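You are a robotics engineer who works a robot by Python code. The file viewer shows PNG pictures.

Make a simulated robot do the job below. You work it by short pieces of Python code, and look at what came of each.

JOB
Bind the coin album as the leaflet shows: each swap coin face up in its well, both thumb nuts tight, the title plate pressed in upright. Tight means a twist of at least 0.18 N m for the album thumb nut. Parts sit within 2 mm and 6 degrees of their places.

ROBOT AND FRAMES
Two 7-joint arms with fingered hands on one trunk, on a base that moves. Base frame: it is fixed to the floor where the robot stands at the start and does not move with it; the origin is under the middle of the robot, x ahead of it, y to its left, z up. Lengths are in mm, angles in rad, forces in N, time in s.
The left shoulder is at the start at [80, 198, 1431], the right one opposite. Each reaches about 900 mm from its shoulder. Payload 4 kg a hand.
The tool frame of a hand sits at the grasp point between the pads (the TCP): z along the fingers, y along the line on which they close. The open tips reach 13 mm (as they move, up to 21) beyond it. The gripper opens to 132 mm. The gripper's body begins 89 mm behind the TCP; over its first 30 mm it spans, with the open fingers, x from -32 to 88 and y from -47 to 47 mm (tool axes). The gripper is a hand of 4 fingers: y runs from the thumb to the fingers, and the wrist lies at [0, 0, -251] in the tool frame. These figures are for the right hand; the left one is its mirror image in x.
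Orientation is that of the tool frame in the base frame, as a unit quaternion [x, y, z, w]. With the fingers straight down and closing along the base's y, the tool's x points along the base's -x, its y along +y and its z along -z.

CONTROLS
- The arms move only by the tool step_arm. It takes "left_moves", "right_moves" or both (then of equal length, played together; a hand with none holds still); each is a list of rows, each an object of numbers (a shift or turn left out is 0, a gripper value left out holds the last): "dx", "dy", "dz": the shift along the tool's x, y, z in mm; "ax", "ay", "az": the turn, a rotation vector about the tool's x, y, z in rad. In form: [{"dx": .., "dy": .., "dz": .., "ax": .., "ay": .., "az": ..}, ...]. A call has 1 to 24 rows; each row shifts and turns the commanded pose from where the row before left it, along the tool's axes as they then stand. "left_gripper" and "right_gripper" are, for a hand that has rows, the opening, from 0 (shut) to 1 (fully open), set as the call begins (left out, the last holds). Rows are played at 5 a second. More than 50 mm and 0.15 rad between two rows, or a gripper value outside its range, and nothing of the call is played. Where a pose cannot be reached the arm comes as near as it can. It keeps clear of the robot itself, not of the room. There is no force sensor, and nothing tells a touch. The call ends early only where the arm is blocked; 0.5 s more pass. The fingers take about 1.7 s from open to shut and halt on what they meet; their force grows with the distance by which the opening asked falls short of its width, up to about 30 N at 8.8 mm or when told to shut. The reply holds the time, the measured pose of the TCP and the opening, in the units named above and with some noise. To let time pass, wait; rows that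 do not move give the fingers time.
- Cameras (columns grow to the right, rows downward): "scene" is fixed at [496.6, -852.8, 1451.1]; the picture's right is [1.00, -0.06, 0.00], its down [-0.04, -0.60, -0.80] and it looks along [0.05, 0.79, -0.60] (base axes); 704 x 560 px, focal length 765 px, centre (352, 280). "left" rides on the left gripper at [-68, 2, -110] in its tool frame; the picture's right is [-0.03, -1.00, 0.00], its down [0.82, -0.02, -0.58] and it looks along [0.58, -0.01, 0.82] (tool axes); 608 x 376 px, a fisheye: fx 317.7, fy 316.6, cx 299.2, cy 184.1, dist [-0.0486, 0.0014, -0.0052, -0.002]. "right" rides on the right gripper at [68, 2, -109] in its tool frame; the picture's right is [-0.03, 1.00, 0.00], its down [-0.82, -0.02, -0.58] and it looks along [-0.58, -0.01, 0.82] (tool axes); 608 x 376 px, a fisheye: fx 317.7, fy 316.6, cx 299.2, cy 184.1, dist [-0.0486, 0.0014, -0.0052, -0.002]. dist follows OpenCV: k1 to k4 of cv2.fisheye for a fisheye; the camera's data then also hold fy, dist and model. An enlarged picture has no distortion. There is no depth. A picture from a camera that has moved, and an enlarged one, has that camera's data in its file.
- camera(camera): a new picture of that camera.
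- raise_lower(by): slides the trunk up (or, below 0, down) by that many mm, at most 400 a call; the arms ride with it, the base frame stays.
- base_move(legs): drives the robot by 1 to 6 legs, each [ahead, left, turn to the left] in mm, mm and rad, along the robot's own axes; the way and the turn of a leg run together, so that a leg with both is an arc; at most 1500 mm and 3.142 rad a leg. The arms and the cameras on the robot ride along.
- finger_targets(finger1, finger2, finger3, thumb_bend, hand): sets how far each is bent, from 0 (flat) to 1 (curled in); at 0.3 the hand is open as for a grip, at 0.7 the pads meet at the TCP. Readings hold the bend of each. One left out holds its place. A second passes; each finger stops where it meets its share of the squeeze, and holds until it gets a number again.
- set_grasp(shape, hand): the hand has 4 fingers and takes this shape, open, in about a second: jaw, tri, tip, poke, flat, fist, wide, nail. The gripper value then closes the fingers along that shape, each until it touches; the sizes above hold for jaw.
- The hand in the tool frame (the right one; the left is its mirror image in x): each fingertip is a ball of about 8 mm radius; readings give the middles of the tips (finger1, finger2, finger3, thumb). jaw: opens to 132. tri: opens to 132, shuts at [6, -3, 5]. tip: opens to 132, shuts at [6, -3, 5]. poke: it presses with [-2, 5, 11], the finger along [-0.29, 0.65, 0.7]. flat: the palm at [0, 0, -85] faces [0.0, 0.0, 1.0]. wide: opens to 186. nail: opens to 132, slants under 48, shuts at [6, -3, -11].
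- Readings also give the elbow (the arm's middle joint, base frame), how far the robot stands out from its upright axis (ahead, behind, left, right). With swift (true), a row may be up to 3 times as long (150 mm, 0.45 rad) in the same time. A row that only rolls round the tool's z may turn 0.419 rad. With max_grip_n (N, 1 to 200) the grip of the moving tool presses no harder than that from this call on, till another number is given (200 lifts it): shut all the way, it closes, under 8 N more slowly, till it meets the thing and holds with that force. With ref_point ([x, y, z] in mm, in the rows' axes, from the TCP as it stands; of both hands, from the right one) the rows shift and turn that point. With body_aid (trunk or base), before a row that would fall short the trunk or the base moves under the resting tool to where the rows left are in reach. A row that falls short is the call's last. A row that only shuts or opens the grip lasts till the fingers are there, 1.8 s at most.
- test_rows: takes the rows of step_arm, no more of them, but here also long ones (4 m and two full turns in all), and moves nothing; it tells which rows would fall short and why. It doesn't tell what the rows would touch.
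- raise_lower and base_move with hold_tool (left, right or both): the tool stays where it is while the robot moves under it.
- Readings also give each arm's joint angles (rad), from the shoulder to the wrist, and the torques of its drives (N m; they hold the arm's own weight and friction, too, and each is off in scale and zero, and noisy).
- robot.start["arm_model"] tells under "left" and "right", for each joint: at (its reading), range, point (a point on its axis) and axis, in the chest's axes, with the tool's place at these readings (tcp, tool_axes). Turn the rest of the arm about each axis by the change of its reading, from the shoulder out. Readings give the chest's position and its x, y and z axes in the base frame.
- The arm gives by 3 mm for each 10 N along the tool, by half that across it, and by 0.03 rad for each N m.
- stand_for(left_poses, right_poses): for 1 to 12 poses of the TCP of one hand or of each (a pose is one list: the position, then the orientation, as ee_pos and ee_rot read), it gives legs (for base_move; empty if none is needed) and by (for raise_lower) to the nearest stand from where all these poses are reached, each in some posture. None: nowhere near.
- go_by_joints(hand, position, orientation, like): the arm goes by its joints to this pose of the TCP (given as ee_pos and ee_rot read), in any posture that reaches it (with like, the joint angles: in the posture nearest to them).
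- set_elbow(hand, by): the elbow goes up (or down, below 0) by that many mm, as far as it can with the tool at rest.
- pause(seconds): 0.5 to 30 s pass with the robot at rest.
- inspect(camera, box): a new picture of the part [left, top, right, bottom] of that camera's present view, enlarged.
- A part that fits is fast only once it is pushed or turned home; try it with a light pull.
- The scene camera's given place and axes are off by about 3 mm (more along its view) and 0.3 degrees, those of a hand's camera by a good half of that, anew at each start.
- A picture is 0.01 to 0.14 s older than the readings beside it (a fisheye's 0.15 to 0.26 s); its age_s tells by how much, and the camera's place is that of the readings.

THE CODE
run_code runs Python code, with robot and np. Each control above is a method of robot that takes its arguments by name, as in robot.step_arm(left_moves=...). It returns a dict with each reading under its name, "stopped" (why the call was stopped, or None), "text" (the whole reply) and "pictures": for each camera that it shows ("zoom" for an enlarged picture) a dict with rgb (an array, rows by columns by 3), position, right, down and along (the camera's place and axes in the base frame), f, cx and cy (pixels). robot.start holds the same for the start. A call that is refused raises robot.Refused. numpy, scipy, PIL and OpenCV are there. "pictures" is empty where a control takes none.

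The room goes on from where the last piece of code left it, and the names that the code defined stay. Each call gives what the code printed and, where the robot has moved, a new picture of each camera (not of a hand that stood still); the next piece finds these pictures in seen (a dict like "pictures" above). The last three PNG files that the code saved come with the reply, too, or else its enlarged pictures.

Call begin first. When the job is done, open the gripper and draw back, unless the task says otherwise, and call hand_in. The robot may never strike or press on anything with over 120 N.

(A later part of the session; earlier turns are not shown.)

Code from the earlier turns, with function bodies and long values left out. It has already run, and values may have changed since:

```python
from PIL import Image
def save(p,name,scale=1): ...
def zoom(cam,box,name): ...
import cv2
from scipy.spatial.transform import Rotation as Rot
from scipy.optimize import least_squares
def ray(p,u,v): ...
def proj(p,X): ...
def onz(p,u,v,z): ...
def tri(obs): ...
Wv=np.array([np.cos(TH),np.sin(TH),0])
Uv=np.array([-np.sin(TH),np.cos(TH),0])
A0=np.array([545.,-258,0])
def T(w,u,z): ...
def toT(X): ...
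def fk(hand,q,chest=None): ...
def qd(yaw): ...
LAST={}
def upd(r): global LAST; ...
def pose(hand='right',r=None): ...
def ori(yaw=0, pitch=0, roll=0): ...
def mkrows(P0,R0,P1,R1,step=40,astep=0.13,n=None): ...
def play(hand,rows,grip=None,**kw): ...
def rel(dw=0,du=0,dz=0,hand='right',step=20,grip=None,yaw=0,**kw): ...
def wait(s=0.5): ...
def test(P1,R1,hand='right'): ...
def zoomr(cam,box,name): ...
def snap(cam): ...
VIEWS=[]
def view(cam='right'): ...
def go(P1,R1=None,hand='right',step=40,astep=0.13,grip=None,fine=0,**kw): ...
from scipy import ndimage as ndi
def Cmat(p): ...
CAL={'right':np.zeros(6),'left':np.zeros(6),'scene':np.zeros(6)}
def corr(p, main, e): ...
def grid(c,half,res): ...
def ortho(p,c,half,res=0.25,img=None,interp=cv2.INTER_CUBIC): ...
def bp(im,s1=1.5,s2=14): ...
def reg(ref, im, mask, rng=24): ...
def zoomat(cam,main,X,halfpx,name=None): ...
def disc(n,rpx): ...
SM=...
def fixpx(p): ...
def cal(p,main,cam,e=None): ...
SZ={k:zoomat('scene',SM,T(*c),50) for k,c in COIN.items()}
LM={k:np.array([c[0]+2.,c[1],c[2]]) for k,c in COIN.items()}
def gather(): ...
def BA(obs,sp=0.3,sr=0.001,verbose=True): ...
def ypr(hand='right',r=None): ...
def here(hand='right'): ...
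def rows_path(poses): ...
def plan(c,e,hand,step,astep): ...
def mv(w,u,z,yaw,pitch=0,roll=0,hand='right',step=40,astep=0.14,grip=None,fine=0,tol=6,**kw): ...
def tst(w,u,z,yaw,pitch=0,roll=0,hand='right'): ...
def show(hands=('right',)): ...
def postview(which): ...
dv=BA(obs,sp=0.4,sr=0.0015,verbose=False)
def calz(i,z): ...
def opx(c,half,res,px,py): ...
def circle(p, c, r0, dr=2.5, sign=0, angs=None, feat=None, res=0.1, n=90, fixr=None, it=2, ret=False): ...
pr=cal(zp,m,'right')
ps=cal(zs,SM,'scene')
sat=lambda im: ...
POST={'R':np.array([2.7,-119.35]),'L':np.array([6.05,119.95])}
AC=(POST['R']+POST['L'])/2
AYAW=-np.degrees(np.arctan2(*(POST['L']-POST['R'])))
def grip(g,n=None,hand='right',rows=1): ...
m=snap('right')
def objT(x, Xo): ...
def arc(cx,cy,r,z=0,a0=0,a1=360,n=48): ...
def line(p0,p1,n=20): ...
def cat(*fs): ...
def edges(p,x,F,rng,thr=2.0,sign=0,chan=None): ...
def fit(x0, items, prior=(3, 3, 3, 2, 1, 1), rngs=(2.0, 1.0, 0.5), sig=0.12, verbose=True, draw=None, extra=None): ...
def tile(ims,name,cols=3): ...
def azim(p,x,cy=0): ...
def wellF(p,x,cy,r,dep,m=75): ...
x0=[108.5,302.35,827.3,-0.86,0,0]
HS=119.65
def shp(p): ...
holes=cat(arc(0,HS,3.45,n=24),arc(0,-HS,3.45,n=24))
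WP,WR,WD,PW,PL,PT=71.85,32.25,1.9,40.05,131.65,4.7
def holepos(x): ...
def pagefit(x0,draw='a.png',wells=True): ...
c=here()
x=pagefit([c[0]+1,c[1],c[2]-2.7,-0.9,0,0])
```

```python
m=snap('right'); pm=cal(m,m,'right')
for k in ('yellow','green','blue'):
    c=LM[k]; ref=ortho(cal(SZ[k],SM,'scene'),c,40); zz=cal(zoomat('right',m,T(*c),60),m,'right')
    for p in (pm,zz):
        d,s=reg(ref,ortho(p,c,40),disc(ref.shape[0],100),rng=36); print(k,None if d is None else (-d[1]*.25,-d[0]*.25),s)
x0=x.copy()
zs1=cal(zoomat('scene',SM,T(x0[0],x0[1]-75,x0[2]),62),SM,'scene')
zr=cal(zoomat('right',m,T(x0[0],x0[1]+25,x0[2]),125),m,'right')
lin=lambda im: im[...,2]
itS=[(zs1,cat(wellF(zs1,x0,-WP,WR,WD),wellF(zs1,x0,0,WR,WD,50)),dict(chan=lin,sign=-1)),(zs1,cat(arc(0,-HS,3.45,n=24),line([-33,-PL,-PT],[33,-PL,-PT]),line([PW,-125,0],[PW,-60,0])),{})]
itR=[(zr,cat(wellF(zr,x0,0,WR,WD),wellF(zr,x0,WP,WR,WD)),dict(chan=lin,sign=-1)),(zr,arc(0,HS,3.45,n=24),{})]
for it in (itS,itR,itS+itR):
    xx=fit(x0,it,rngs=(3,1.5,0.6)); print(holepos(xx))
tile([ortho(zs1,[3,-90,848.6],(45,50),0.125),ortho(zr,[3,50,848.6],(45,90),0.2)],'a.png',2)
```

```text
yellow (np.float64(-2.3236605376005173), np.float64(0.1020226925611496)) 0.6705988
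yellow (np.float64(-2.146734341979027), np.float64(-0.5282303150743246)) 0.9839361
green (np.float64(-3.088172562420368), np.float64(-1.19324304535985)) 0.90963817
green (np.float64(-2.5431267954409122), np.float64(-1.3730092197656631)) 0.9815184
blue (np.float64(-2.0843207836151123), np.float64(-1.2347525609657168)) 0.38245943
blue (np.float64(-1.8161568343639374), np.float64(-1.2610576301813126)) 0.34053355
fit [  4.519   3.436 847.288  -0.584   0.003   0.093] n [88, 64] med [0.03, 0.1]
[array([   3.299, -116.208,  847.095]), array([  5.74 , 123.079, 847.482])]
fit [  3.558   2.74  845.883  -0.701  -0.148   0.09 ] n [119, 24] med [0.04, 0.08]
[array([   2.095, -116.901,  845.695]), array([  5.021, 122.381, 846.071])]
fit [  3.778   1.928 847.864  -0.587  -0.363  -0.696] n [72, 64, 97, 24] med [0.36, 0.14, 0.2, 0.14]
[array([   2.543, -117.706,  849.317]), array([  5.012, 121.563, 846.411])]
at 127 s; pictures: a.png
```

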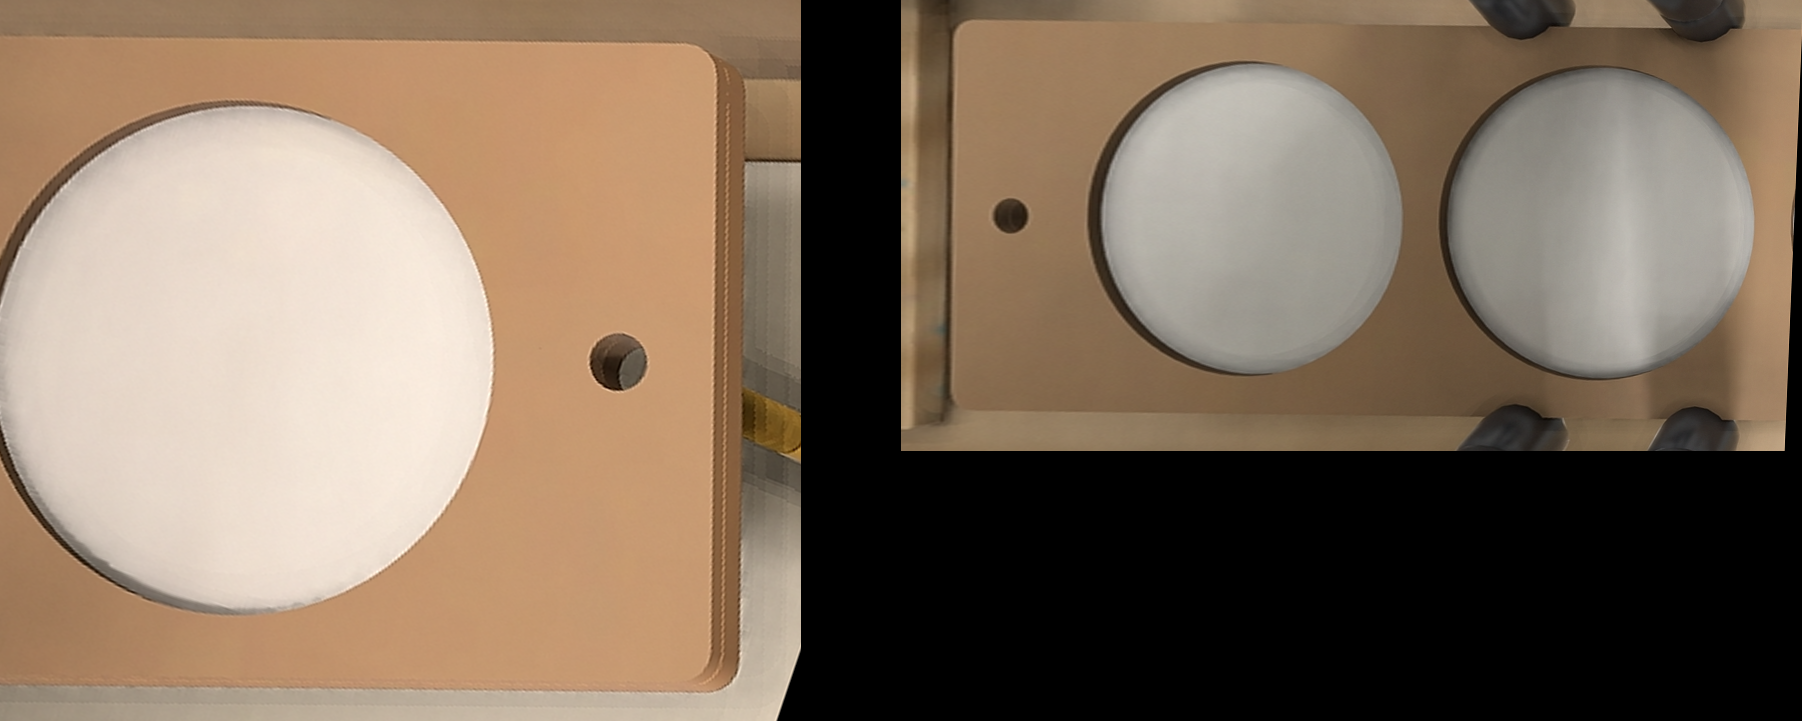

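```python
def lmobs(m,keys,half=50):
    out=[]
    for k in keys:
        c=LM[k]; ref=ortho(cal(SZ[k],SM,'scene'),c,40); z=zoomat('right',m,T(*c),half); p=cal(z,m,'right')
        d,s=reg(ref,ortho(p,c,40),disc(ref.shape[0],100),rng=36)
        if d is not None and s>0.9:
            out.append((k,z,proj(p,T(c[0]-d[1]*.25,c[1]-d[0]*.25,c[2])))); print('  ',k,np.array([-d[1]*.25,-d[0]*.25]),round(float(s),2))
    return out
EXTRA=[]
print(np.c_[np.degrees(dv[:,:3]),dv[:,3:]][20:])
for (w,u,z) in [(4.4,0.3,852),(4.4,0.3,900),(4.4,0.3,950),(30,-10,870),(4.4,0.3,852)]:
    mv(w,u,z,90+AYAW); wait(); show(); m=snap('right'); P,R=pose()
    print('cam in tool',R.inv().apply(m['position']-P), LAST['chest position'])
    EXTRA.append((m,lmobs(m,['yellow','green','orange'],60)))
Image.new('RGB',(8,8)).save('a.png')
```

```text
[[-0.043  0.052  0.012  0.126  0.406  1.005]
 [-0.     0.035  0.015  0.225  0.004 -0.007]
 [ 0.006  0.022  0.009  0.14  -0.03  -0.019]
 [ 0.054  0.052  0.02   0.337 -0.286 -0.134]
 [ 0.1    0.     0.018  0.115 -0.328  0.081]
 [ 0.087 -0.122 -0.001  0.024 -0.755  0.651]
 [-0.057 -0.029  0.001 -0.324  0.396 -0.057]
 [-0.     0.    -0.    -0.     0.    -0.   ]
 [ 0.034 -0.049  0.03  -0.302 -0.017 -0.272]
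 [ 0.091  0.164 -0.016  0.926 -0.542  0.042]
 [-0.033  0.02   0.017  0.276  0.707  0.216]
 [-0.    -0.046 -0.015 -0.157 -0.045  0.142]]
right T [  2.22    0.965 850.8  ] ypr [89.098  0.     0.   ] w 74.7 q [ 0.154 -0.597  1.012  1.312  2.402  2.14  -0.874] tq [ 1.23  4.71 10.85  6.77 -0.06 -0.03 -0.33]
cam in tool [  67.796    2.868 -110.3  ] [107.3, -120.1, 1368.9]
   yellow [-1.998 -0.035] 1.0
   green [-1.89  -0.331] 0.99
right T [  6.567   1.368 901.1  ] ypr [89.098  0.     0.   ] w 74.6 q [ 0.154 -0.644  1.147  1.323  2.299  2.302 -0.979] tq [ 1.09  5.41 11.38  6.76 -0.06 -0.1  -0.31]
cam in tool [  69.542    2.888 -110.1  ] [107.6, -118.7, 1375.7]
   yellow [ 0.324 -0.608] 0.99
   green [ 0.87  -0.561] 0.98
   orange [ 0.641 -0.731] 0.98
right T [  3.222  -0.334 949.4  ] ypr [89.098  0.     0.   ] w 74.6 q [ 0.157 -0.691  1.3    1.358  2.094  2.58  -1.187] tq [ 0.74  5.23 11.34  6.2  -0.02 -0.08 -0.28]
cam in tool [  68.909    1.701 -109.6  ] [108.2, -119.9, 1363.5]
   yellow [-0.228 -1.079] 1.0
   green [-0.183 -1.198] 0.99
   orange [-0.25  -1.044] 0.99
right T [ 30.922  -9.411 869.5  ] ypr [89.49  -0.02   0.161] w 74.6 q [ 0.173 -0.457  0.958  1.314  2.311  2.285 -0.995] tq [ 1.44  5.81 11.51  7.25 -0.12  0.03 -0.33]
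cam in tool [  69.974    2.146 -109.819] [108.8, -119.9, 1363.5]
   yellow [-0.405 -1.043] 0.99
   green [-0.157 -0.976] 0.99
   orange [-0.445 -1.033] 0.99
right T [  3.389  -0.482 852.6  ] ypr [89.168  0.11  -0.231] w 74.6 q [ 0.155 -0.546  0.915  1.412  2.354  2.213 -0.923] tq [ 1.02  5.52 10.67  6.46 -0.03 -0.02 -0.29]
cam in tool [  68.462    1.903 -109.377] [107.0, -120.1, 1362.1]
   yellow [-0.285 -0.666] 0.99
   green [ 0.479 -0.598] 0.99
   orange [ 0.137 -0.764] 0.97
at 135 s; pictures: scene, a.png
```

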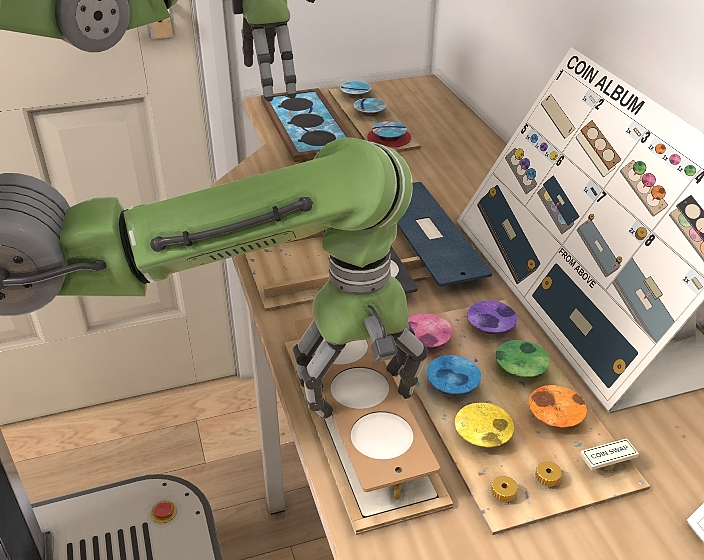

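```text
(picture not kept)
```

```python
CMD={}
def sync(hand='right',e=None): CMD[hand]=np.r_[here(hand),ypr(hand) if e is None else e]
def plan2(x0,x1,step,astep):
    n=max(1,int(np.ceil(np.linalg.norm(x1[:3]-x0[:3])/step)),int(np.ceil(np.radians(np.abs(x1[3:]-x0[3:]).sum())/astep)))
    xs=[x0+(x1-x0)*i/n for i in range(n+1)]
    return rows_path([(T(*x[:3]),ori(*x[3:])) for x in xs])
def dmv(dw=0,du=0,dz=0,dyaw=0,dp=0,dr=0,hand='right',step=20,astep=0.14,grip=None,**kw):
    x1=CMD[hand]+np.array([dw,du,dz,dyaw,dp,dr],float)
    r=play(hand,plan2(CMD[hand],x1,step,astep),grip,**kw); CMD[hand]=x1
    ex=[(k,r[k]) for k in r if k not in robot.start and k!='pictures' and 'allow a turn' not in k]
    if ex: print(ex)
    return r
def sfit(x0,zfix):
    z=cal(zoomat('scene',SM,T(x0[0],x0[1]-75,x0[2]),62),SM,'scene')
    it=[(z,cat(wellF(z,x0,-WP,WR,WD),wellF(z,x0,0,WR,WD,50)),dict(chan=lin,sign=-1)),(z,cat(arc(0,-HS,3.45,n=24),line([-33,-PL,-PT],[33,-PL,-PT]),line([PW,-125,0],[PW,-60,0])),{})]
    x0=np.array(x0,float); x0[2]=zfix
    return fit(x0,it,prior=(5,5,0.001,1,0.001,0.001),rngs=(3,1.5,0.6),verbose=False)
sync(); xp=np.array([4.4,2,848.6,-0.6,0,0])
for d in [(0,0,0),(0,0,0),(0.5,0,0),(0.5,0,0),(0,0.5,0),(0,0.5,0),(-1,-1,0),(0,0,20),(0,0,-20),(20,0,0),(-20,0,0),(0,0,0)]:
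    dmv(*d); wait(); xp[:3]+=d; xp=sfit(xp,848.6+(CMD['right'][2]-852.6))
    print(d,'read-cmd',here()-CMD['right'][:3],ypr()-CMD['right'][3:],'page',xp[:4],LAST['chest position'][2])
Image.new('RGB',(8,8)).save('a.png')
```

```text
(0, 0, 0) read-cmd [1.299 1.001 0.6  ] [-0.071  0.02  -0.161] page [  4.593   2.245 848.6    -0.494] 1362.5
(0, 0, 0) read-cmd [1.396 0.976 0.5  ] [-0.071  0.02  -0.161] page [  4.682   2.195 848.6    -0.489] 1362.5
(0.5, 0, 0) read-cmd [0.896 0.976 0.6  ] [-0.071  0.02  -0.161] page [  4.708   2.197 848.6    -0.488] 1362.5
(0.5, 0, 0) read-cmd [0.666 1.215 1.   ] [-0.071  0.02  -0.161] page [  5.721   2.776 848.6    -0.464] 1362.5
(0, 0.5, 0) read-cmd [0.569 0.74  0.9  ] [-0.071  0.02  -0.161] page [  5.707   2.737 848.6    -0.478] 1362.5
(0, 0.5, 0) read-cmd [0.503 0.775 1.3  ] [-0.071  0.02  -0.161] page [  5.77    3.6   848.6    -0.466] 1362.5
(-1, -1, 0) read-cmd [-0.128 -0.483  0.3  ] [-0.071  0.02  -0.161] page [  4.729   2.522 848.6    -0.488] 1362.5
(0, 0, 20) read-cmd [-0.356  0.611  1.2  ] [-0.071  0.02  -0.161] page [  4.802   2.475 868.6    -0.477] 1362.5
(0, 0, -20) read-cmd [ 0.427 -0.733 -0.4  ] [-0.     0.09  -0.071] page [  4.386   2.754 848.6    -0.484] 1362.5
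(20, 0, 0) read-cmd [ 1.179  0.3   -0.5  ] [-0.     0.09  -0.071] page [ 25.06    2.34  848.6    -0.483] 1362.5
(-20, 0, 0) read-cmd [0.713 0.742 0.7  ] [-0.001  0.181 -0.141] page [  4.728   2.842 848.6    -0.462] 1362.5
(0, 0, 0) read-cmd [ 0.544 -1.074  0.7  ] [-0.162  0.109 -0.232] page [  4.855   2.733 848.6    -0.481] 1362.5
at 147 s; pictures: scene, a.png
```

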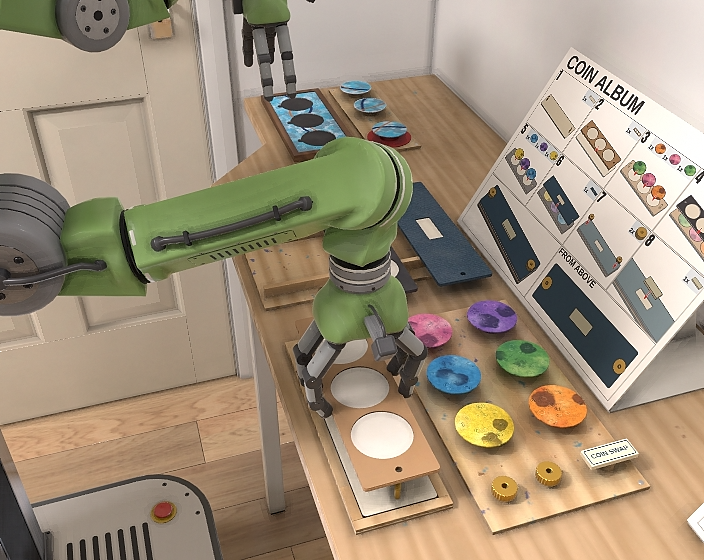

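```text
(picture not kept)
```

```python
Rs=[];ts=[]
for v in VIEWS:
    P,R=v['pose']; Rs.append((R.inv()*Rot.from_matrix(Cmat(v['main']))).as_quat()); ts.append(R.inv().apply(v['main']['position']-P))
MOUNT={'right':(Rot.from_quat(Rs).mean(),np.mean(ts,0))}
print(MOUNT['right'][1],np.std(ts,0),MOUNT['right'][0].as_matrix(),np.degrees((MOUNT['right'][0].inv()*Rot.from_quat(Rs)).as_rotvec()).std(0))
OFF={'right':[],'left':[]}
def sync(hand='right'):
    CMD[hand]=np.r_[here(hand),ypr(hand)]; OFF[hand]=[np.zeros(6)]
def note(hand='right'):
    o=np.r_[here(hand),ypr(hand)]-CMD[hand]
    if not OFF[hand] or np.abs(o-OFF[hand][-1])[:3].max()>0.15: OFF[hand].append(o)
def off(hand='right',k=8):
    return np.mean(OFF[hand][-k:],0)
def est(hand='right'): return CMD[hand]+off(hand)
def dmv(dw=0,du=0,dz=0,dyaw=0,dp=0,dr=0,hand='right',step=20,astep=0.14,grip=None,free=True,**kw):
    x1=CMD[hand]+np.array([dw,du,dz,dyaw,dp,dr],float)
    r=play(hand,plan2(CMD[hand],x1,step,astep),grip,**kw); CMD[hand]=x1
    ex=[(k,r[k]) for k in r if k not in robot.start and k!='pictures' and 'allow a turn' not in k]
    if ex or r.get('stopped'):
        print(ex); sync(hand); raise RuntimeError('fell short')
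    if free: note(hand)
    return r
def to(w,u,z,yaw,pitch=0,roll=0,hand='right',step=40,**kw):
    return dmv(*(np.array([w,u,z,yaw,pitch,roll],float)-est(hand)),hand=hand,step=step,**kw)
def repose(p,main,x,hand='right'):
    Rm,tm=MOUNT[hand]; R=ori(*x[3:]); Cn=(R*Rm).as_matrix(); pos=T(*x[:3])+R.apply(tm)
    e=CAL[hand]; C=Cn@Rot.from_rotvec(e[:3]).as_matrix()@Cmat(main).T@Cmat(p)
    q=fixpx(p); q['right'],q['down'],q['along']=C[:,0],C[:,1],C[:,2]; q['position']=pos+Cn@e[3:]
    return q
OFF['right']=[np.array(a) for a in [[1.3,1,.6,-.07,.02,-.16],[-.13,-.48,.3,-.07,.02,-.16],[-.36,.61,1.2,-.07,.02,-.16],[.43,-.73,-.4,0,.09,-.07],[1.18,.3,-.5,0,.09,-.07],[.71,.74,.7,0,.18,-.14],[.54,-1.07,.7,-.16,.11,-.23]]]
def pagefit(x0,draw=None,cover=False):
    m=snap('right'); xe=est()
    z=cal(zoomat('scene',SM,T(x0[0],x0[1]-75,x0[2]),62),SM,'scene')
    zr=repose(zoomat('right',m,T(x0[0],x0[1]+25,x0[2]),125),m,xe)
    itR=[(zr,cat(wellF(zr,x0,0,WR,WD),wellF(zr,x0,WP,WR,WD)),dict(chan=lin,sign=-1)),(zr,arc(0,HS,3.45,n=24),{})]
    xr=fit(x0,itR,rngs=(4,2,0.6),draw=draw)
    it=[(z,cat(wellF(z,x0,-WP,WR,WD),wellF(z,x0,0,WR,WD,50)),dict(chan=lin,sign=-1)),(z,cat(arc(0,-HS,3.45,n=24),line([-33,-PL,-PT],[33,-PL,-PT]),line([PW,-125,0],[PW,-60,0])),{})]
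    xs=fit(xr,it,prior=(5,5,0.001,1,0.001,0.001),rngs=(3,1.5,0.6))
    for nm,x in (('hand',xr),('scene',xs)):
        h=holepos(x); print(nm,'R err',h[0][:2]-POST['R'],'z',round(h[0][2],2),' L err',h[1][:2]-POST['L'],'z',round(h[1][2],2))
    return xr,xs
print(est()); xr,xs=pagefit([4.7,2.7,848.6,-0.5,0,0],'a.png')
m=snap('right')
for k in ('yellow','green','orange'):
    c=LM[k]; ref=ortho(cal(SZ[k],SM,'scene'),c,40); p=repose(zoomat('right',m,T(*c),60),m,est())
    d,s=reg(ref,ortho(p,c,40),disc(ref.shape[0],100),rng=36); print(k,-d[::-1]*.25,s)
```

```text
[  68.699    1.737 -110.12 ] [0.905 0.952 0.667] [[-0.025 -0.816 -0.577]
 [ 1.    -0.02  -0.015]
 [ 0.    -0.577  0.816]] [0.066 0.106 0.085]
[  3.914  -0.429 852.971  89.116   0.186  -0.373]
fit [  4.911   1.691 848.85   -0.678  -0.545  -0.049] n [120, 24] med [0.04, 0.08]
fit [  4.937   2.493 848.85   -0.675  -0.545  -0.049] n [90, 64] med [0.03, 0.09]
hand R err [0.794 1.399] z 848.95  L err [0.279 1.382] z 848.75
scene R err [0.826 2.202] z 848.95  L err [0.297 2.185] z 848.75
yellow [ 0.337 -0.674] 0.9897273
green [ 0.914 -0.474] 0.9884832
orange [ 0.749 -0.69 ] 0.98044866
at 147 s; pictures: a.png
```

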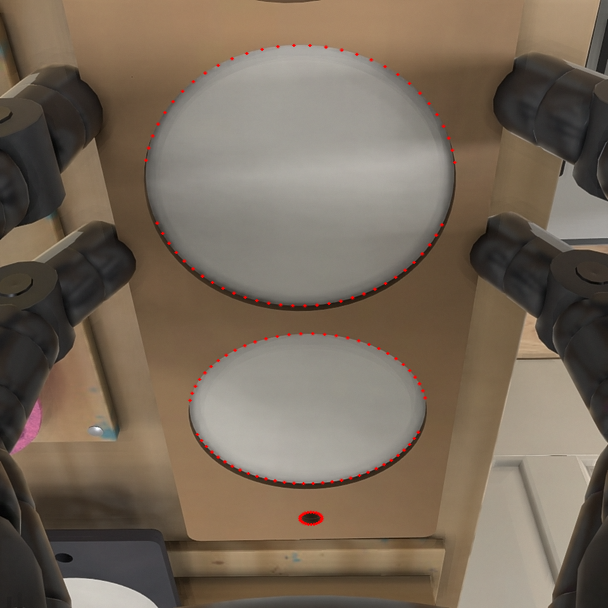

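```python
dmv(-0.55,-2.1,-7.5,-0.125,0.3,0,step=4); wait()
xr,xs=pagefit([4.4,0.3,841.3,-0.8,0,0]); show()
z1=zoomat('scene',SM,T(*POST['R'],838),45,'a.png')
```

```text
fit [  4.441  -0.401 841.342  -0.783  -0.505  -0.314] n [120, 24] med [0.03, 0.09]
fit [  3.935   0.173 841.342  -0.795  -0.505  -0.314] n [87, 64] med [0.03, 0.14]
hand R err [ 0.1   -0.688] z 842.0  L err [ 0.032 -0.714] z 840.69
scene R err [-0.43  -0.114] z 842.0  L err [-0.45  -0.141] z 840.69
right T [  3.663  -1.795 845.1  ] ypr [89.168  0.22  -0.463] w 74.6 q [ 0.162 -0.536  0.887  1.412  2.37   2.189 -0.913] tq [ 0.99  4.49 10.55  6.8  -0.04 -0.05 -0.31]
at 148 s; pictures: scene, right, a.png
```

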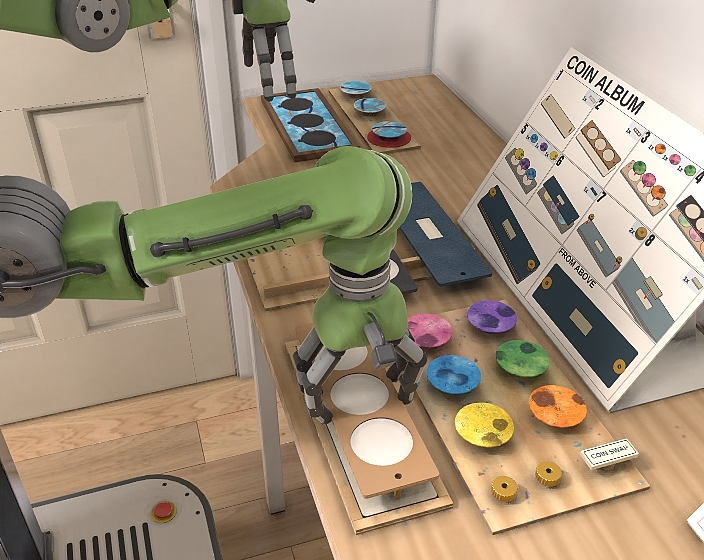

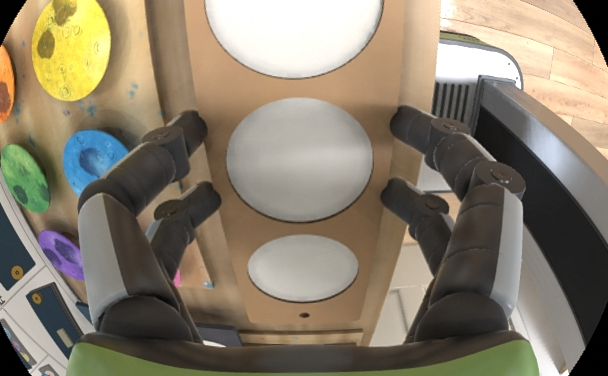

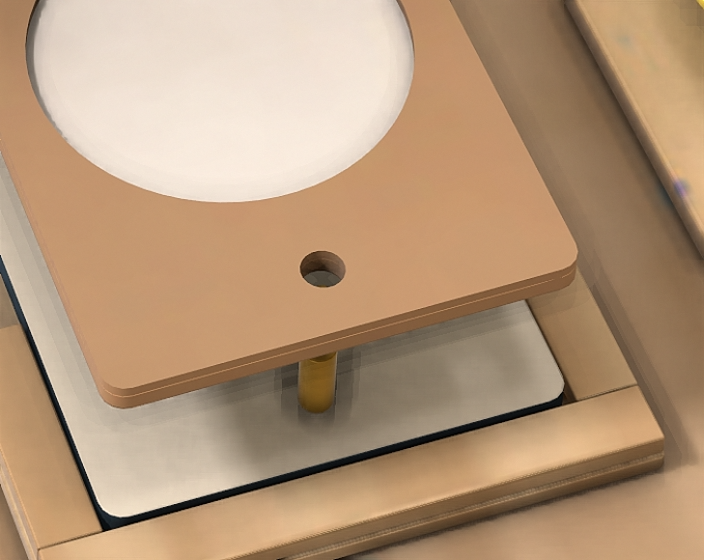

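```python
dmv(0.3,0,-8,0,0,0.2,step=1.5); wait(); show()
z1=zoomat('scene',SM,T(*POST['R'],835),45); m=snap('right'); z2=zoomat('right',m,T(*POST['L'],835),40)
tile([z1,z2],'a.png')
```

```text
right T [  2.919  -3.047 838.5  ] ypr [89.007  0.129 -0.392] w 74.6 q [ 0.162 -0.527  0.866  1.408  2.388  2.161 -0.895] tq [ 0.77  4.67 10.35  7.01 -0.09 -0.03 -0.33]
at 150 s; pictures: scene, right, a.png
```

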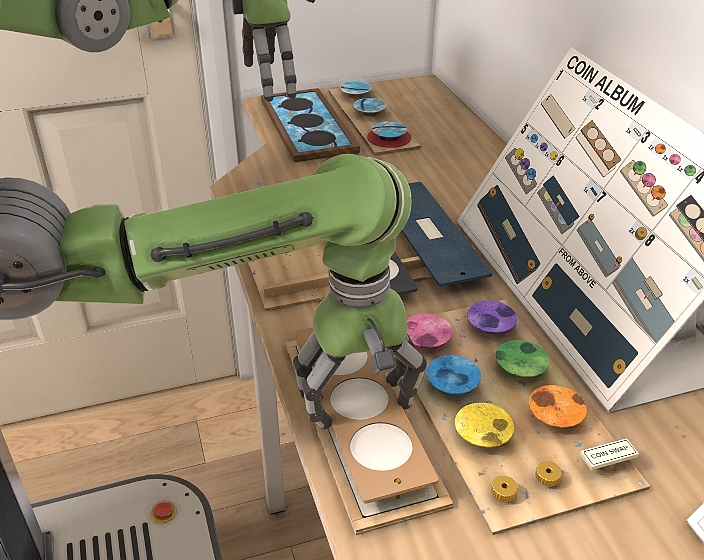

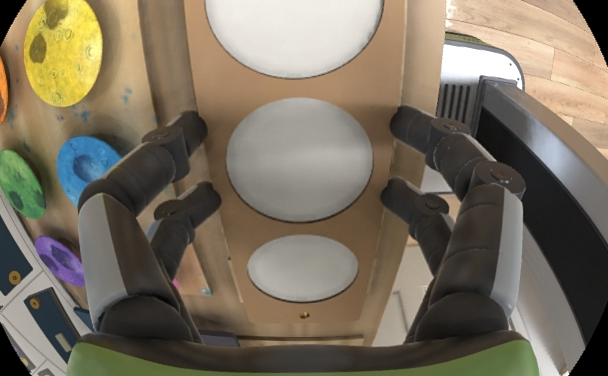

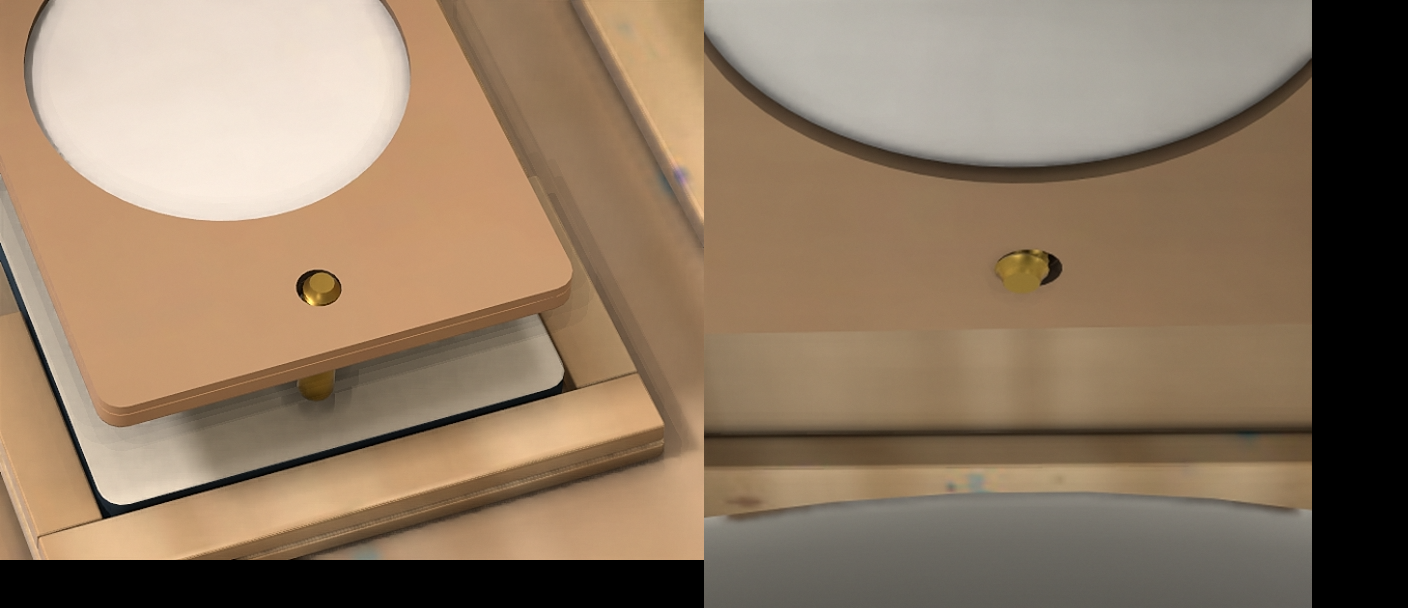

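```python
dmv(0.6,0,-9,step=2); dmv(0,0,-9.5,step=2); wait(); show()
z1=zoomat('scene',SM,T(*POST['R'],820),45); m=snap('right'); z2=zoomat('right',m,T(*POST['L'],820),40)
z3=zoomat('scene',SM,T(4,0,820),45)
tile([z1,z2,z3],'a.png')
```

```text
right T [  3.194  -2.395 819.7  ] ypr [89.168  0.22  -0.463] w 74.6 q [ 0.162 -0.497  0.81   1.388  2.429  2.087 -0.853] tq [ 1.06  4.74 10.55  7.18 -0.11 -0.06 -0.3 ]
at 153 s; pictures: scene, right
```

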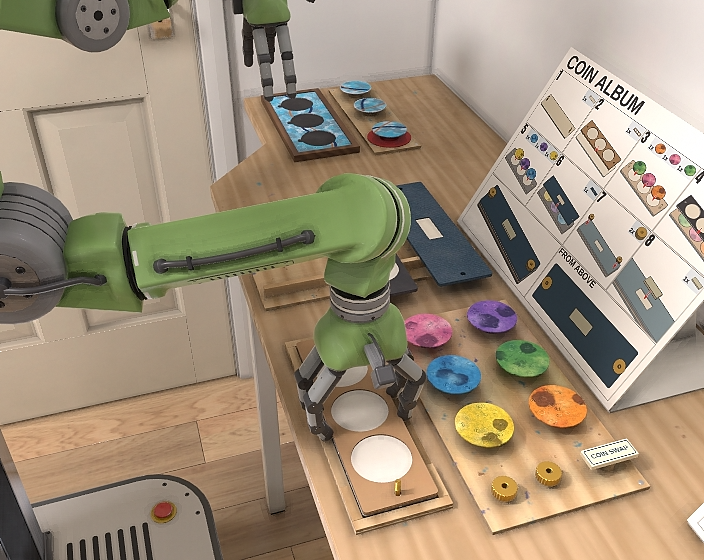

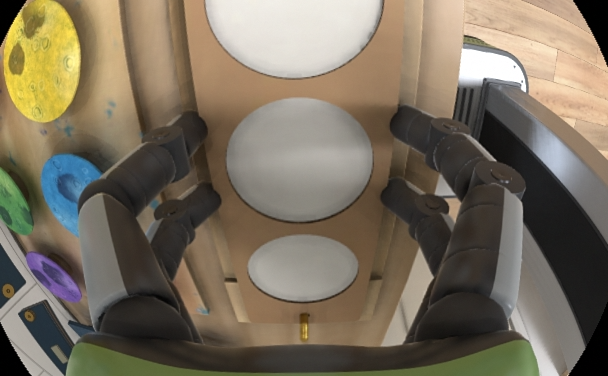

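```python
NP=[0]
def out(ims,cols=3):
    NP[0]+=1; tile(ims,'o%03d.png'%NP[0],cols)
def nm():
    NP[0]+=1; return 'o%03d.png'%NP[0]
grip(92/132); dmv(0,0,20,step=7); dmv(0,0,30); wait()
xr,xs=pagefit([4.4,0.3,813.7,-0.8,0,0])
to(60,200,930,45); wait()
z1=zoomat('scene',SM,T(*POST['R'],820),45); z3=zoomat('scene',SM,T(*POST['L'],820),45)
out([z1,z3])
```

```text
fit [  5.709  -1.153 814.015  -0.712  -0.332  -0.025] n [116, 23] med [0.03, 0.14]
fit [  4.579  -0.253 814.015  -0.838  -0.332  -0.025] n [88, 60] med [0.06, 0.17]
hand R err [ 1.522 -1.444] z 814.07  L err [ 1.146 -1.463] z 813.96
scene R err [ 0.13 -0.54] z 814.07  L err [ 0.279 -0.565] z 813.96
at 159 s; pictures: scene, right, o001.png
```

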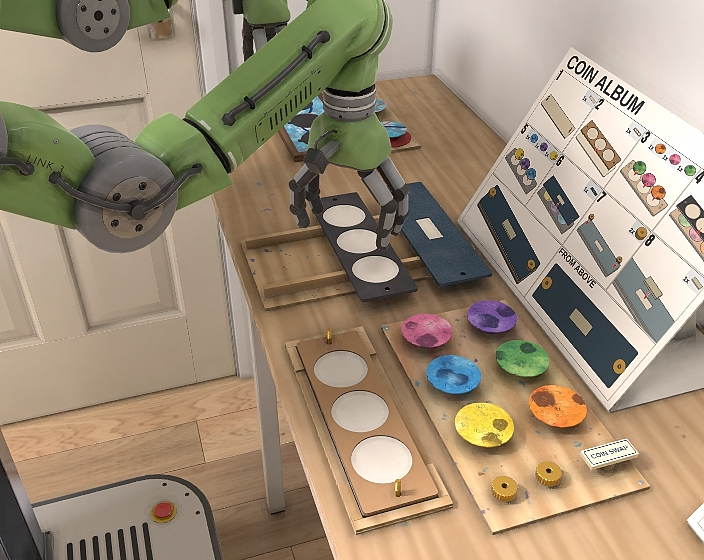

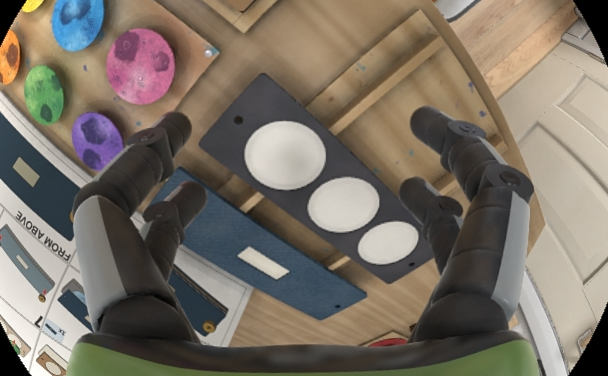

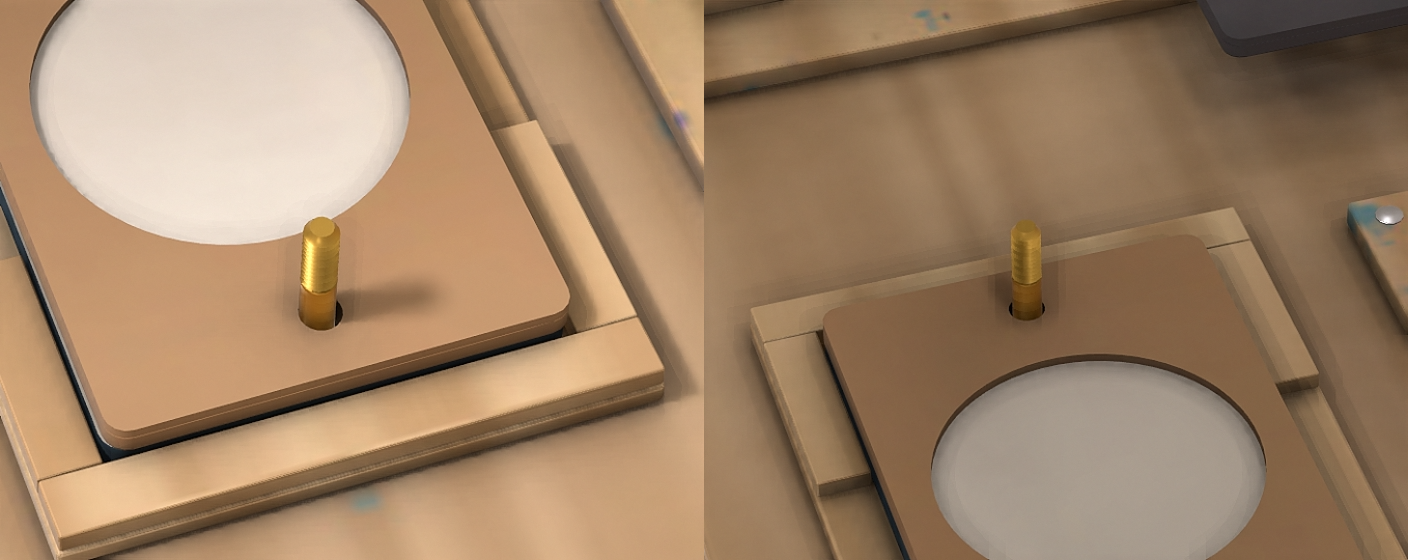

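```python
def discF(p,x,r,t,m=80):
    a=azim(p,x); return cat(arc(0,0,r,-t,a-m,a+m,40),arc(0,0,r,0,a+180-m,a+180+m,40))
CP={}
ims=[]
for k,c in LM.items():
    p=cal(SZ[k],SM,'scene'); x0=np.array([c[0]-2.5,c[1]+0.2,c[2],0,0,0])
    it=[(p,(lambda p,x0:(lambda s:discF(p,x0,s[0],s[1])))(p,x0),{})]
    x=fit(x0,it,prior=(5,5,0.001,.001,.001,.001),rngs=(4,2,0.7),extra=[31.2,1.7]); CP[k]=x[:3].copy()
    ims.append(ortho(p,x[:3],36,0.2))
out(ims,3)
zz=cal(zoomat('scene',SM,T(4,0,814),90),SM,'scene'); x0=np.array([4.4,0.3,813.6,-0.8,0,0])
TANX=fit(x0,[(zz,cat(*[wellF(zz,x0,k*WP,WR,WD) for k in (-1,0,1)]),dict(chan=lin,sign=-1))],prior=(5,5,0.001,1,0.001,0.001))
```

```text
fit [123.08  -70.372 823.389   0.     -0.     -0.     31.521   1.413] n [78] med [0.1]
fit [213.121 -71.458 823.338  -0.     -0.     -0.     31.35    1.93 ] n [78] med [0.07]
fit [124.476  11.716 823.18   -0.      0.      0.     31.469   1.675] n [79] med [0.07]
fit [214.179  10.19  823.177   0.      0.      0.     31.623   1.317] n [76] med [0.11]
fit [125.532  93.407 823.396   0.     -0.     -0.     31.38    1.637] n [77] med [0.05]
fit [215.578  92.232 823.376  -0.      0.     -0.     31.159   2.074] n [78] med [0.06]
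fit [  4.558   0.177 813.6    -0.66    0.     -0.   ] n [178] med [0.02]
at 159 s; pictures: o002.png
```

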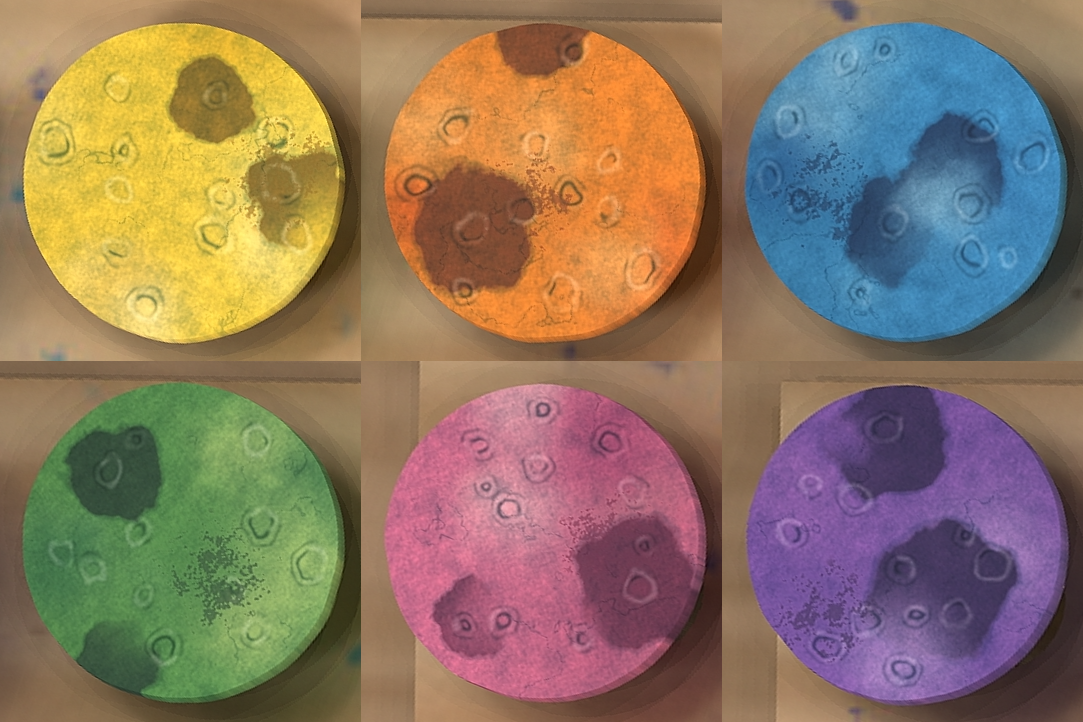

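```python
to(60,200,990,0,-25); wait(); m=snap('right')
Image.fromarray(np.ascontiguousarray(m['rgb'][::-1,::-1])).save(nm())
LF=m
```

```text
at 162 s; pictures: scene, right, o003.png
```

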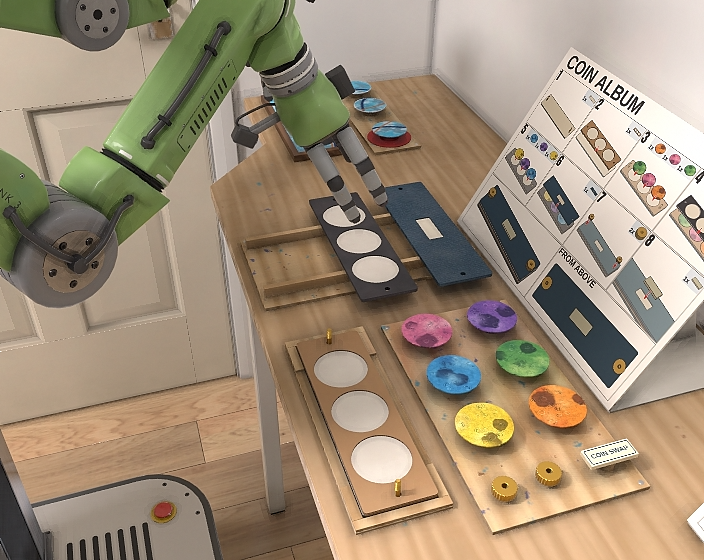

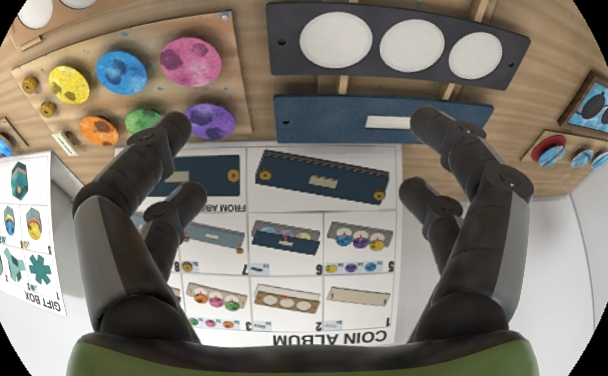

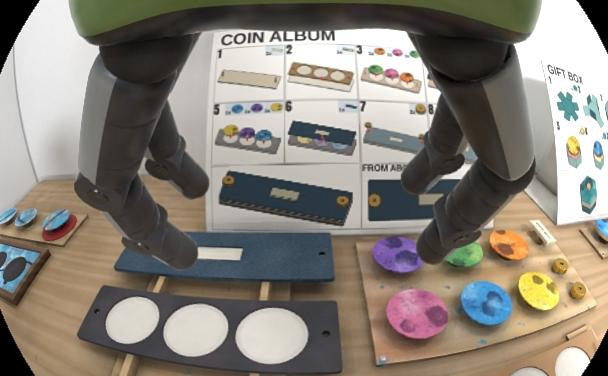

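```python
z5=robot.inspect(camera='right',box=[325,208,395,278])['pictures']['zoom']; i5=np.ascontiguousarray(z5['rgb'][::-1,::-1])
z3=robot.inspect(camera='right',box=[181,264,251,334])['pictures']['zoom']; i3=np.ascontiguousarray(z3['rgb'][::-1,::-1])
out([i3,i5])
```

```text
at 162 s; pictures: o004.png
```

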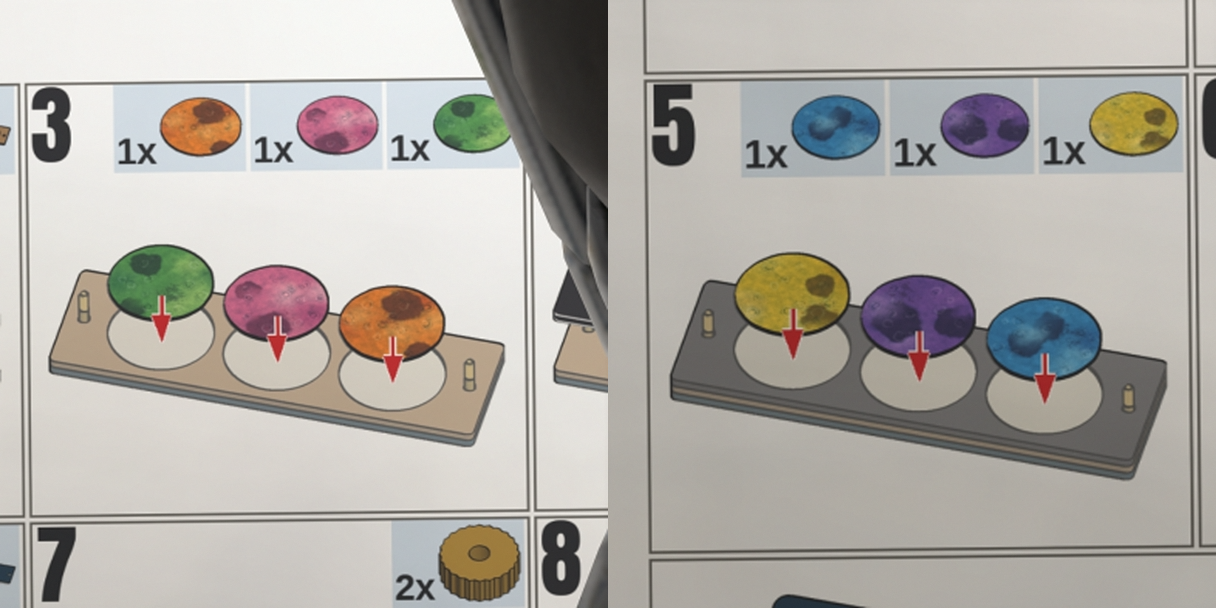

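```python
LEAF={'green':(i3,161,282),'pink':(i3,276.5,302.5),'orange':(i3,392,323),'yellow':(i5,184,293),'purple':(i5,310,315.5),'blue':(i5,436,338)}
def leafimg(k,dx=0,dy=0):
    im,cx,cy=LEAF[k]
    r=np.array([115.7,20.5])/71.85 if im is i3 else np.array([126,22.3])/71.85
    f=np.array([32,-88.5])/80 if im is i3 else np.array([35,-97.5])/80
    g=(np.arange(181)-90)*0.4; X,Y=np.meshgrid(g,g)
    return cv2.remap(im,(cx+dx+X*r[0]-Y*f[0]).astype(np.float32),(cy+dy+X*r[1]-Y*f[1]).astype(np.float32),cv2.INTER_CUBIC)
def turn(im,a): return cv2.warpAffine(im,cv2.getRotationMatrix2D((90,90),a,1),(181,181),flags=cv2.INTER_CUBIC)
def bestturn(real,tgt):
    t=tgt.astype(int); red=(t[...,0]>140)&(t[...,1]<70)&(t[...,2]<70)|(t.min(-1)>190)
    mk=disc(181,71)&~ndi.binary_dilation(red,iterations=4)
    b=cv2.GaussianBlur(tgt.mean(-1).astype(np.float32),(0,0),1); a0=cv2.GaussianBlur(real.mean(-1).astype(np.float32),(0,0),1.5)
    sc=lambda a,s=(0,0): np.corrcoef(np.roll(turn(a0,a),s,(0,1))[mk],b[mk])[0,1]
    a=max(np.arange(-180,180,3.),key=sc)
    best=max(((sc(a2,(i,j)),a2) for a2 in np.arange(a-6,a+6,0.5) for i in (-2,-1,0,1,2) for j in (-2,-1,0,1,2)))
    return best
DEL={}; ims=[]
for k in LEAF:
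    real=ortho(cal(SZ[k],SM,'scene'),CP[k],36,0.4); tg=leafimg(k); s,a=bestturn(real,tg); DEL[k]=a+AYAW; print(k,a,round(s,2)); ims+=[tg,turn(real,a)]
out(ims,6)
```

```text
green 0.5 0.94
pink -66.5 0.94
orange -133.5 0.97
yellow -30.0 0.97
purple -96.5 0.95
blue -163.0 0.94
at 162 s; pictures: o005.png
```

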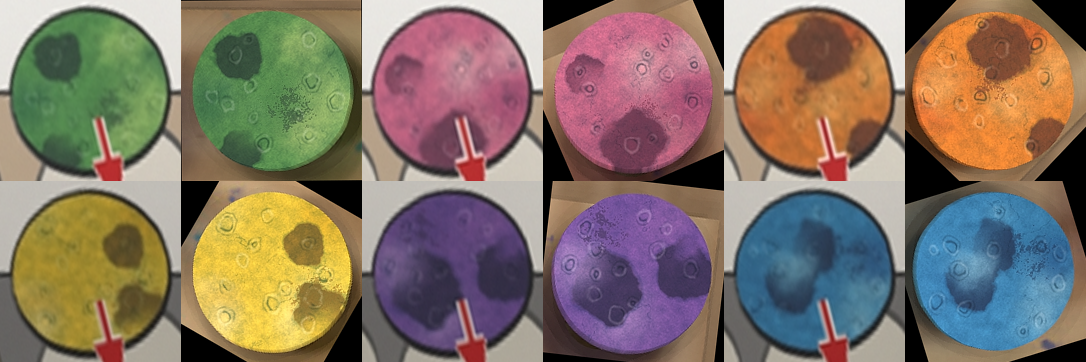

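```python
CR,CT=31.4,1.7
def coinfit(x0,m=None,draw=None,prior=(4,4,3,.001,2,2),rngs=(4,2,0.7),half=95,verbose=True):
    m=m or snap('right'); x0=np.array(x0,float)
    p=repose(zoomat('right',m,T(*x0[:3]),half),m,est())
    x=fit(x0,[(p,discF(p,x0,CR,CT,88),{})],prior=prior,rngs=rngs,draw=draw,verbose=verbose)
    return x,p
def coin_approach(k,yaw):
    c=CP[k]
    to(c[0],c[1],max(880,0),yaw,grip=62/132); to(c[0],c[1],850,yaw,step=15); wait()
    x,p=coinfit([*c,0,0,0],draw=nm(),prior=(4,4,3,.001,.3,.3)); print('coin',c,'seen',x[:3],'est',est())
    return x
to(150,100,920,45)
x=coin_approach('green',90); print(LAST['right_fingertips'],LAST['right_gripper_width'])
```

```text
fit [214.019   9.016 824.871  -0.      0.286  -0.242] n [80] med [0.11]
coin [214.179  10.19  823.177] seen [214.019   9.016 824.871] est [214.238  10.161 850.046  89.985   0.015   0.063]
[[17.3, 38.9, 5.6], [-18.2, 39.0, 5.0], [-18.2, -38.7, 4.8], [17.9, -39.6, 5.2]] 62.4
at 168 s; pictures: scene, right, o006.png
```

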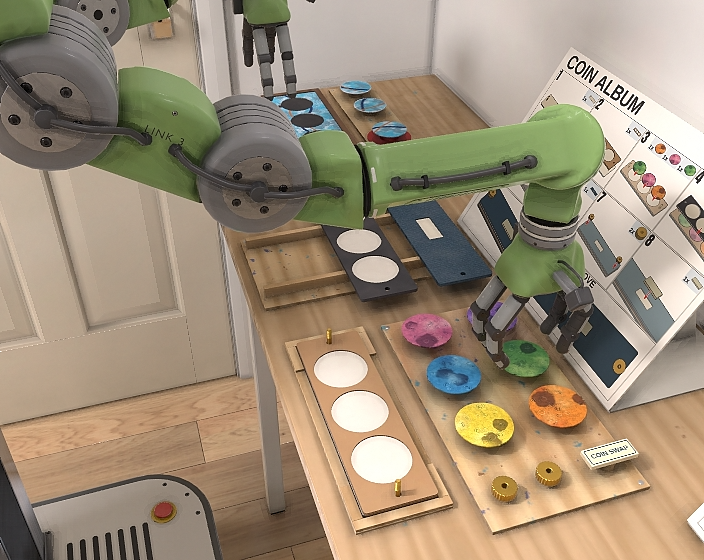

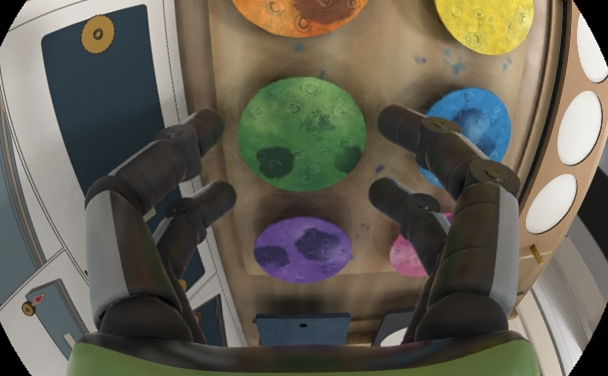

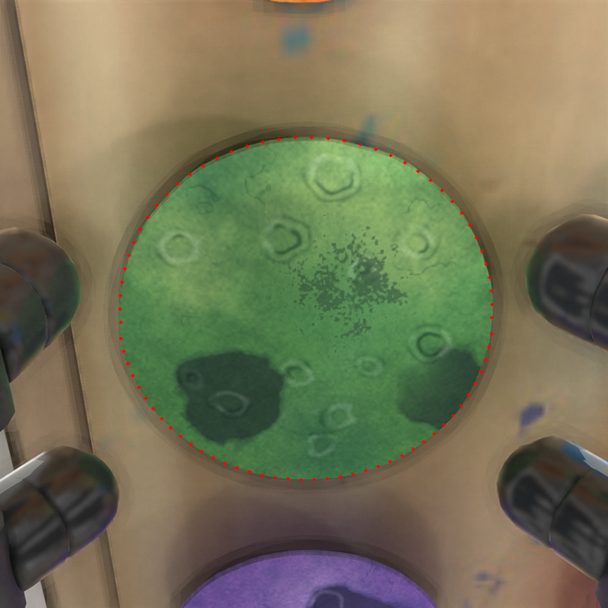

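```python
def width(p,c,r0,chan=None):
    # diameter across the line of sight, from both side tangents
    x=np.array([*c,0,0,0]); a=azim(p,x); rr=[]
    for s in (90,-90):
        F=arc(0,0,r0,0,a+s-5,a+s+5,9); e=edges(p,x,F,2.0,chan=chan); uv=proj(p,objT(x,F[0][e[:,0].astype(int)]))
        rr.append(r0+np.median(((e[:,1:3]-uv)*e[:,3:5]).sum(1)/e[:,5]))
    return rr,sum(rr)
for k in ('yellow','orange','blue','pink'):
    p=cal(zoomat('scene',SM,T(*CP[k]),46),SM,'scene'); print(k,width(p,CP[k]-[0,0,0.8],31.5))
for j in (-1,0,1):
    c=toT(objT(TANX,np.array([[0,j*WP,0.]]))[0]); p=cal(zoomat('scene',SM,T(*c),46),SM,'scene'); print(j,width(p,c,32.2))
out([p,ortho(p,c,36,0.1)])
```

```text
yellow ([np.float64(31.741811175244322), np.float64(31.853316447711286)], np.float64(63.59512762295561))
orange ([np.float64(31.70795829417993), np.float64(31.466381581834987)], np.float64(63.17433987601492))
blue ([np.float64(31.50170496204848), np.float64(31.67211896262953)], np.float64(63.173823924678004))
pink ([np.float64(31.46858869208825), np.float64(31.36409045223214)], np.float64(62.832679144320394))
-1 ([np.float64(32.0591441541978), np.float64(32.21760655078747)], np.float64(64.27675070498528))
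0 ([np.float64(31.997991780948972), np.float64(30.825572599940926)], np.float64(62.8235643808899))
1 ([np.float64(32.04227771658533), np.float64(32.177429255539174)], np.float64(64.2197069721245))
at 168 s; pictures: o007.png
```

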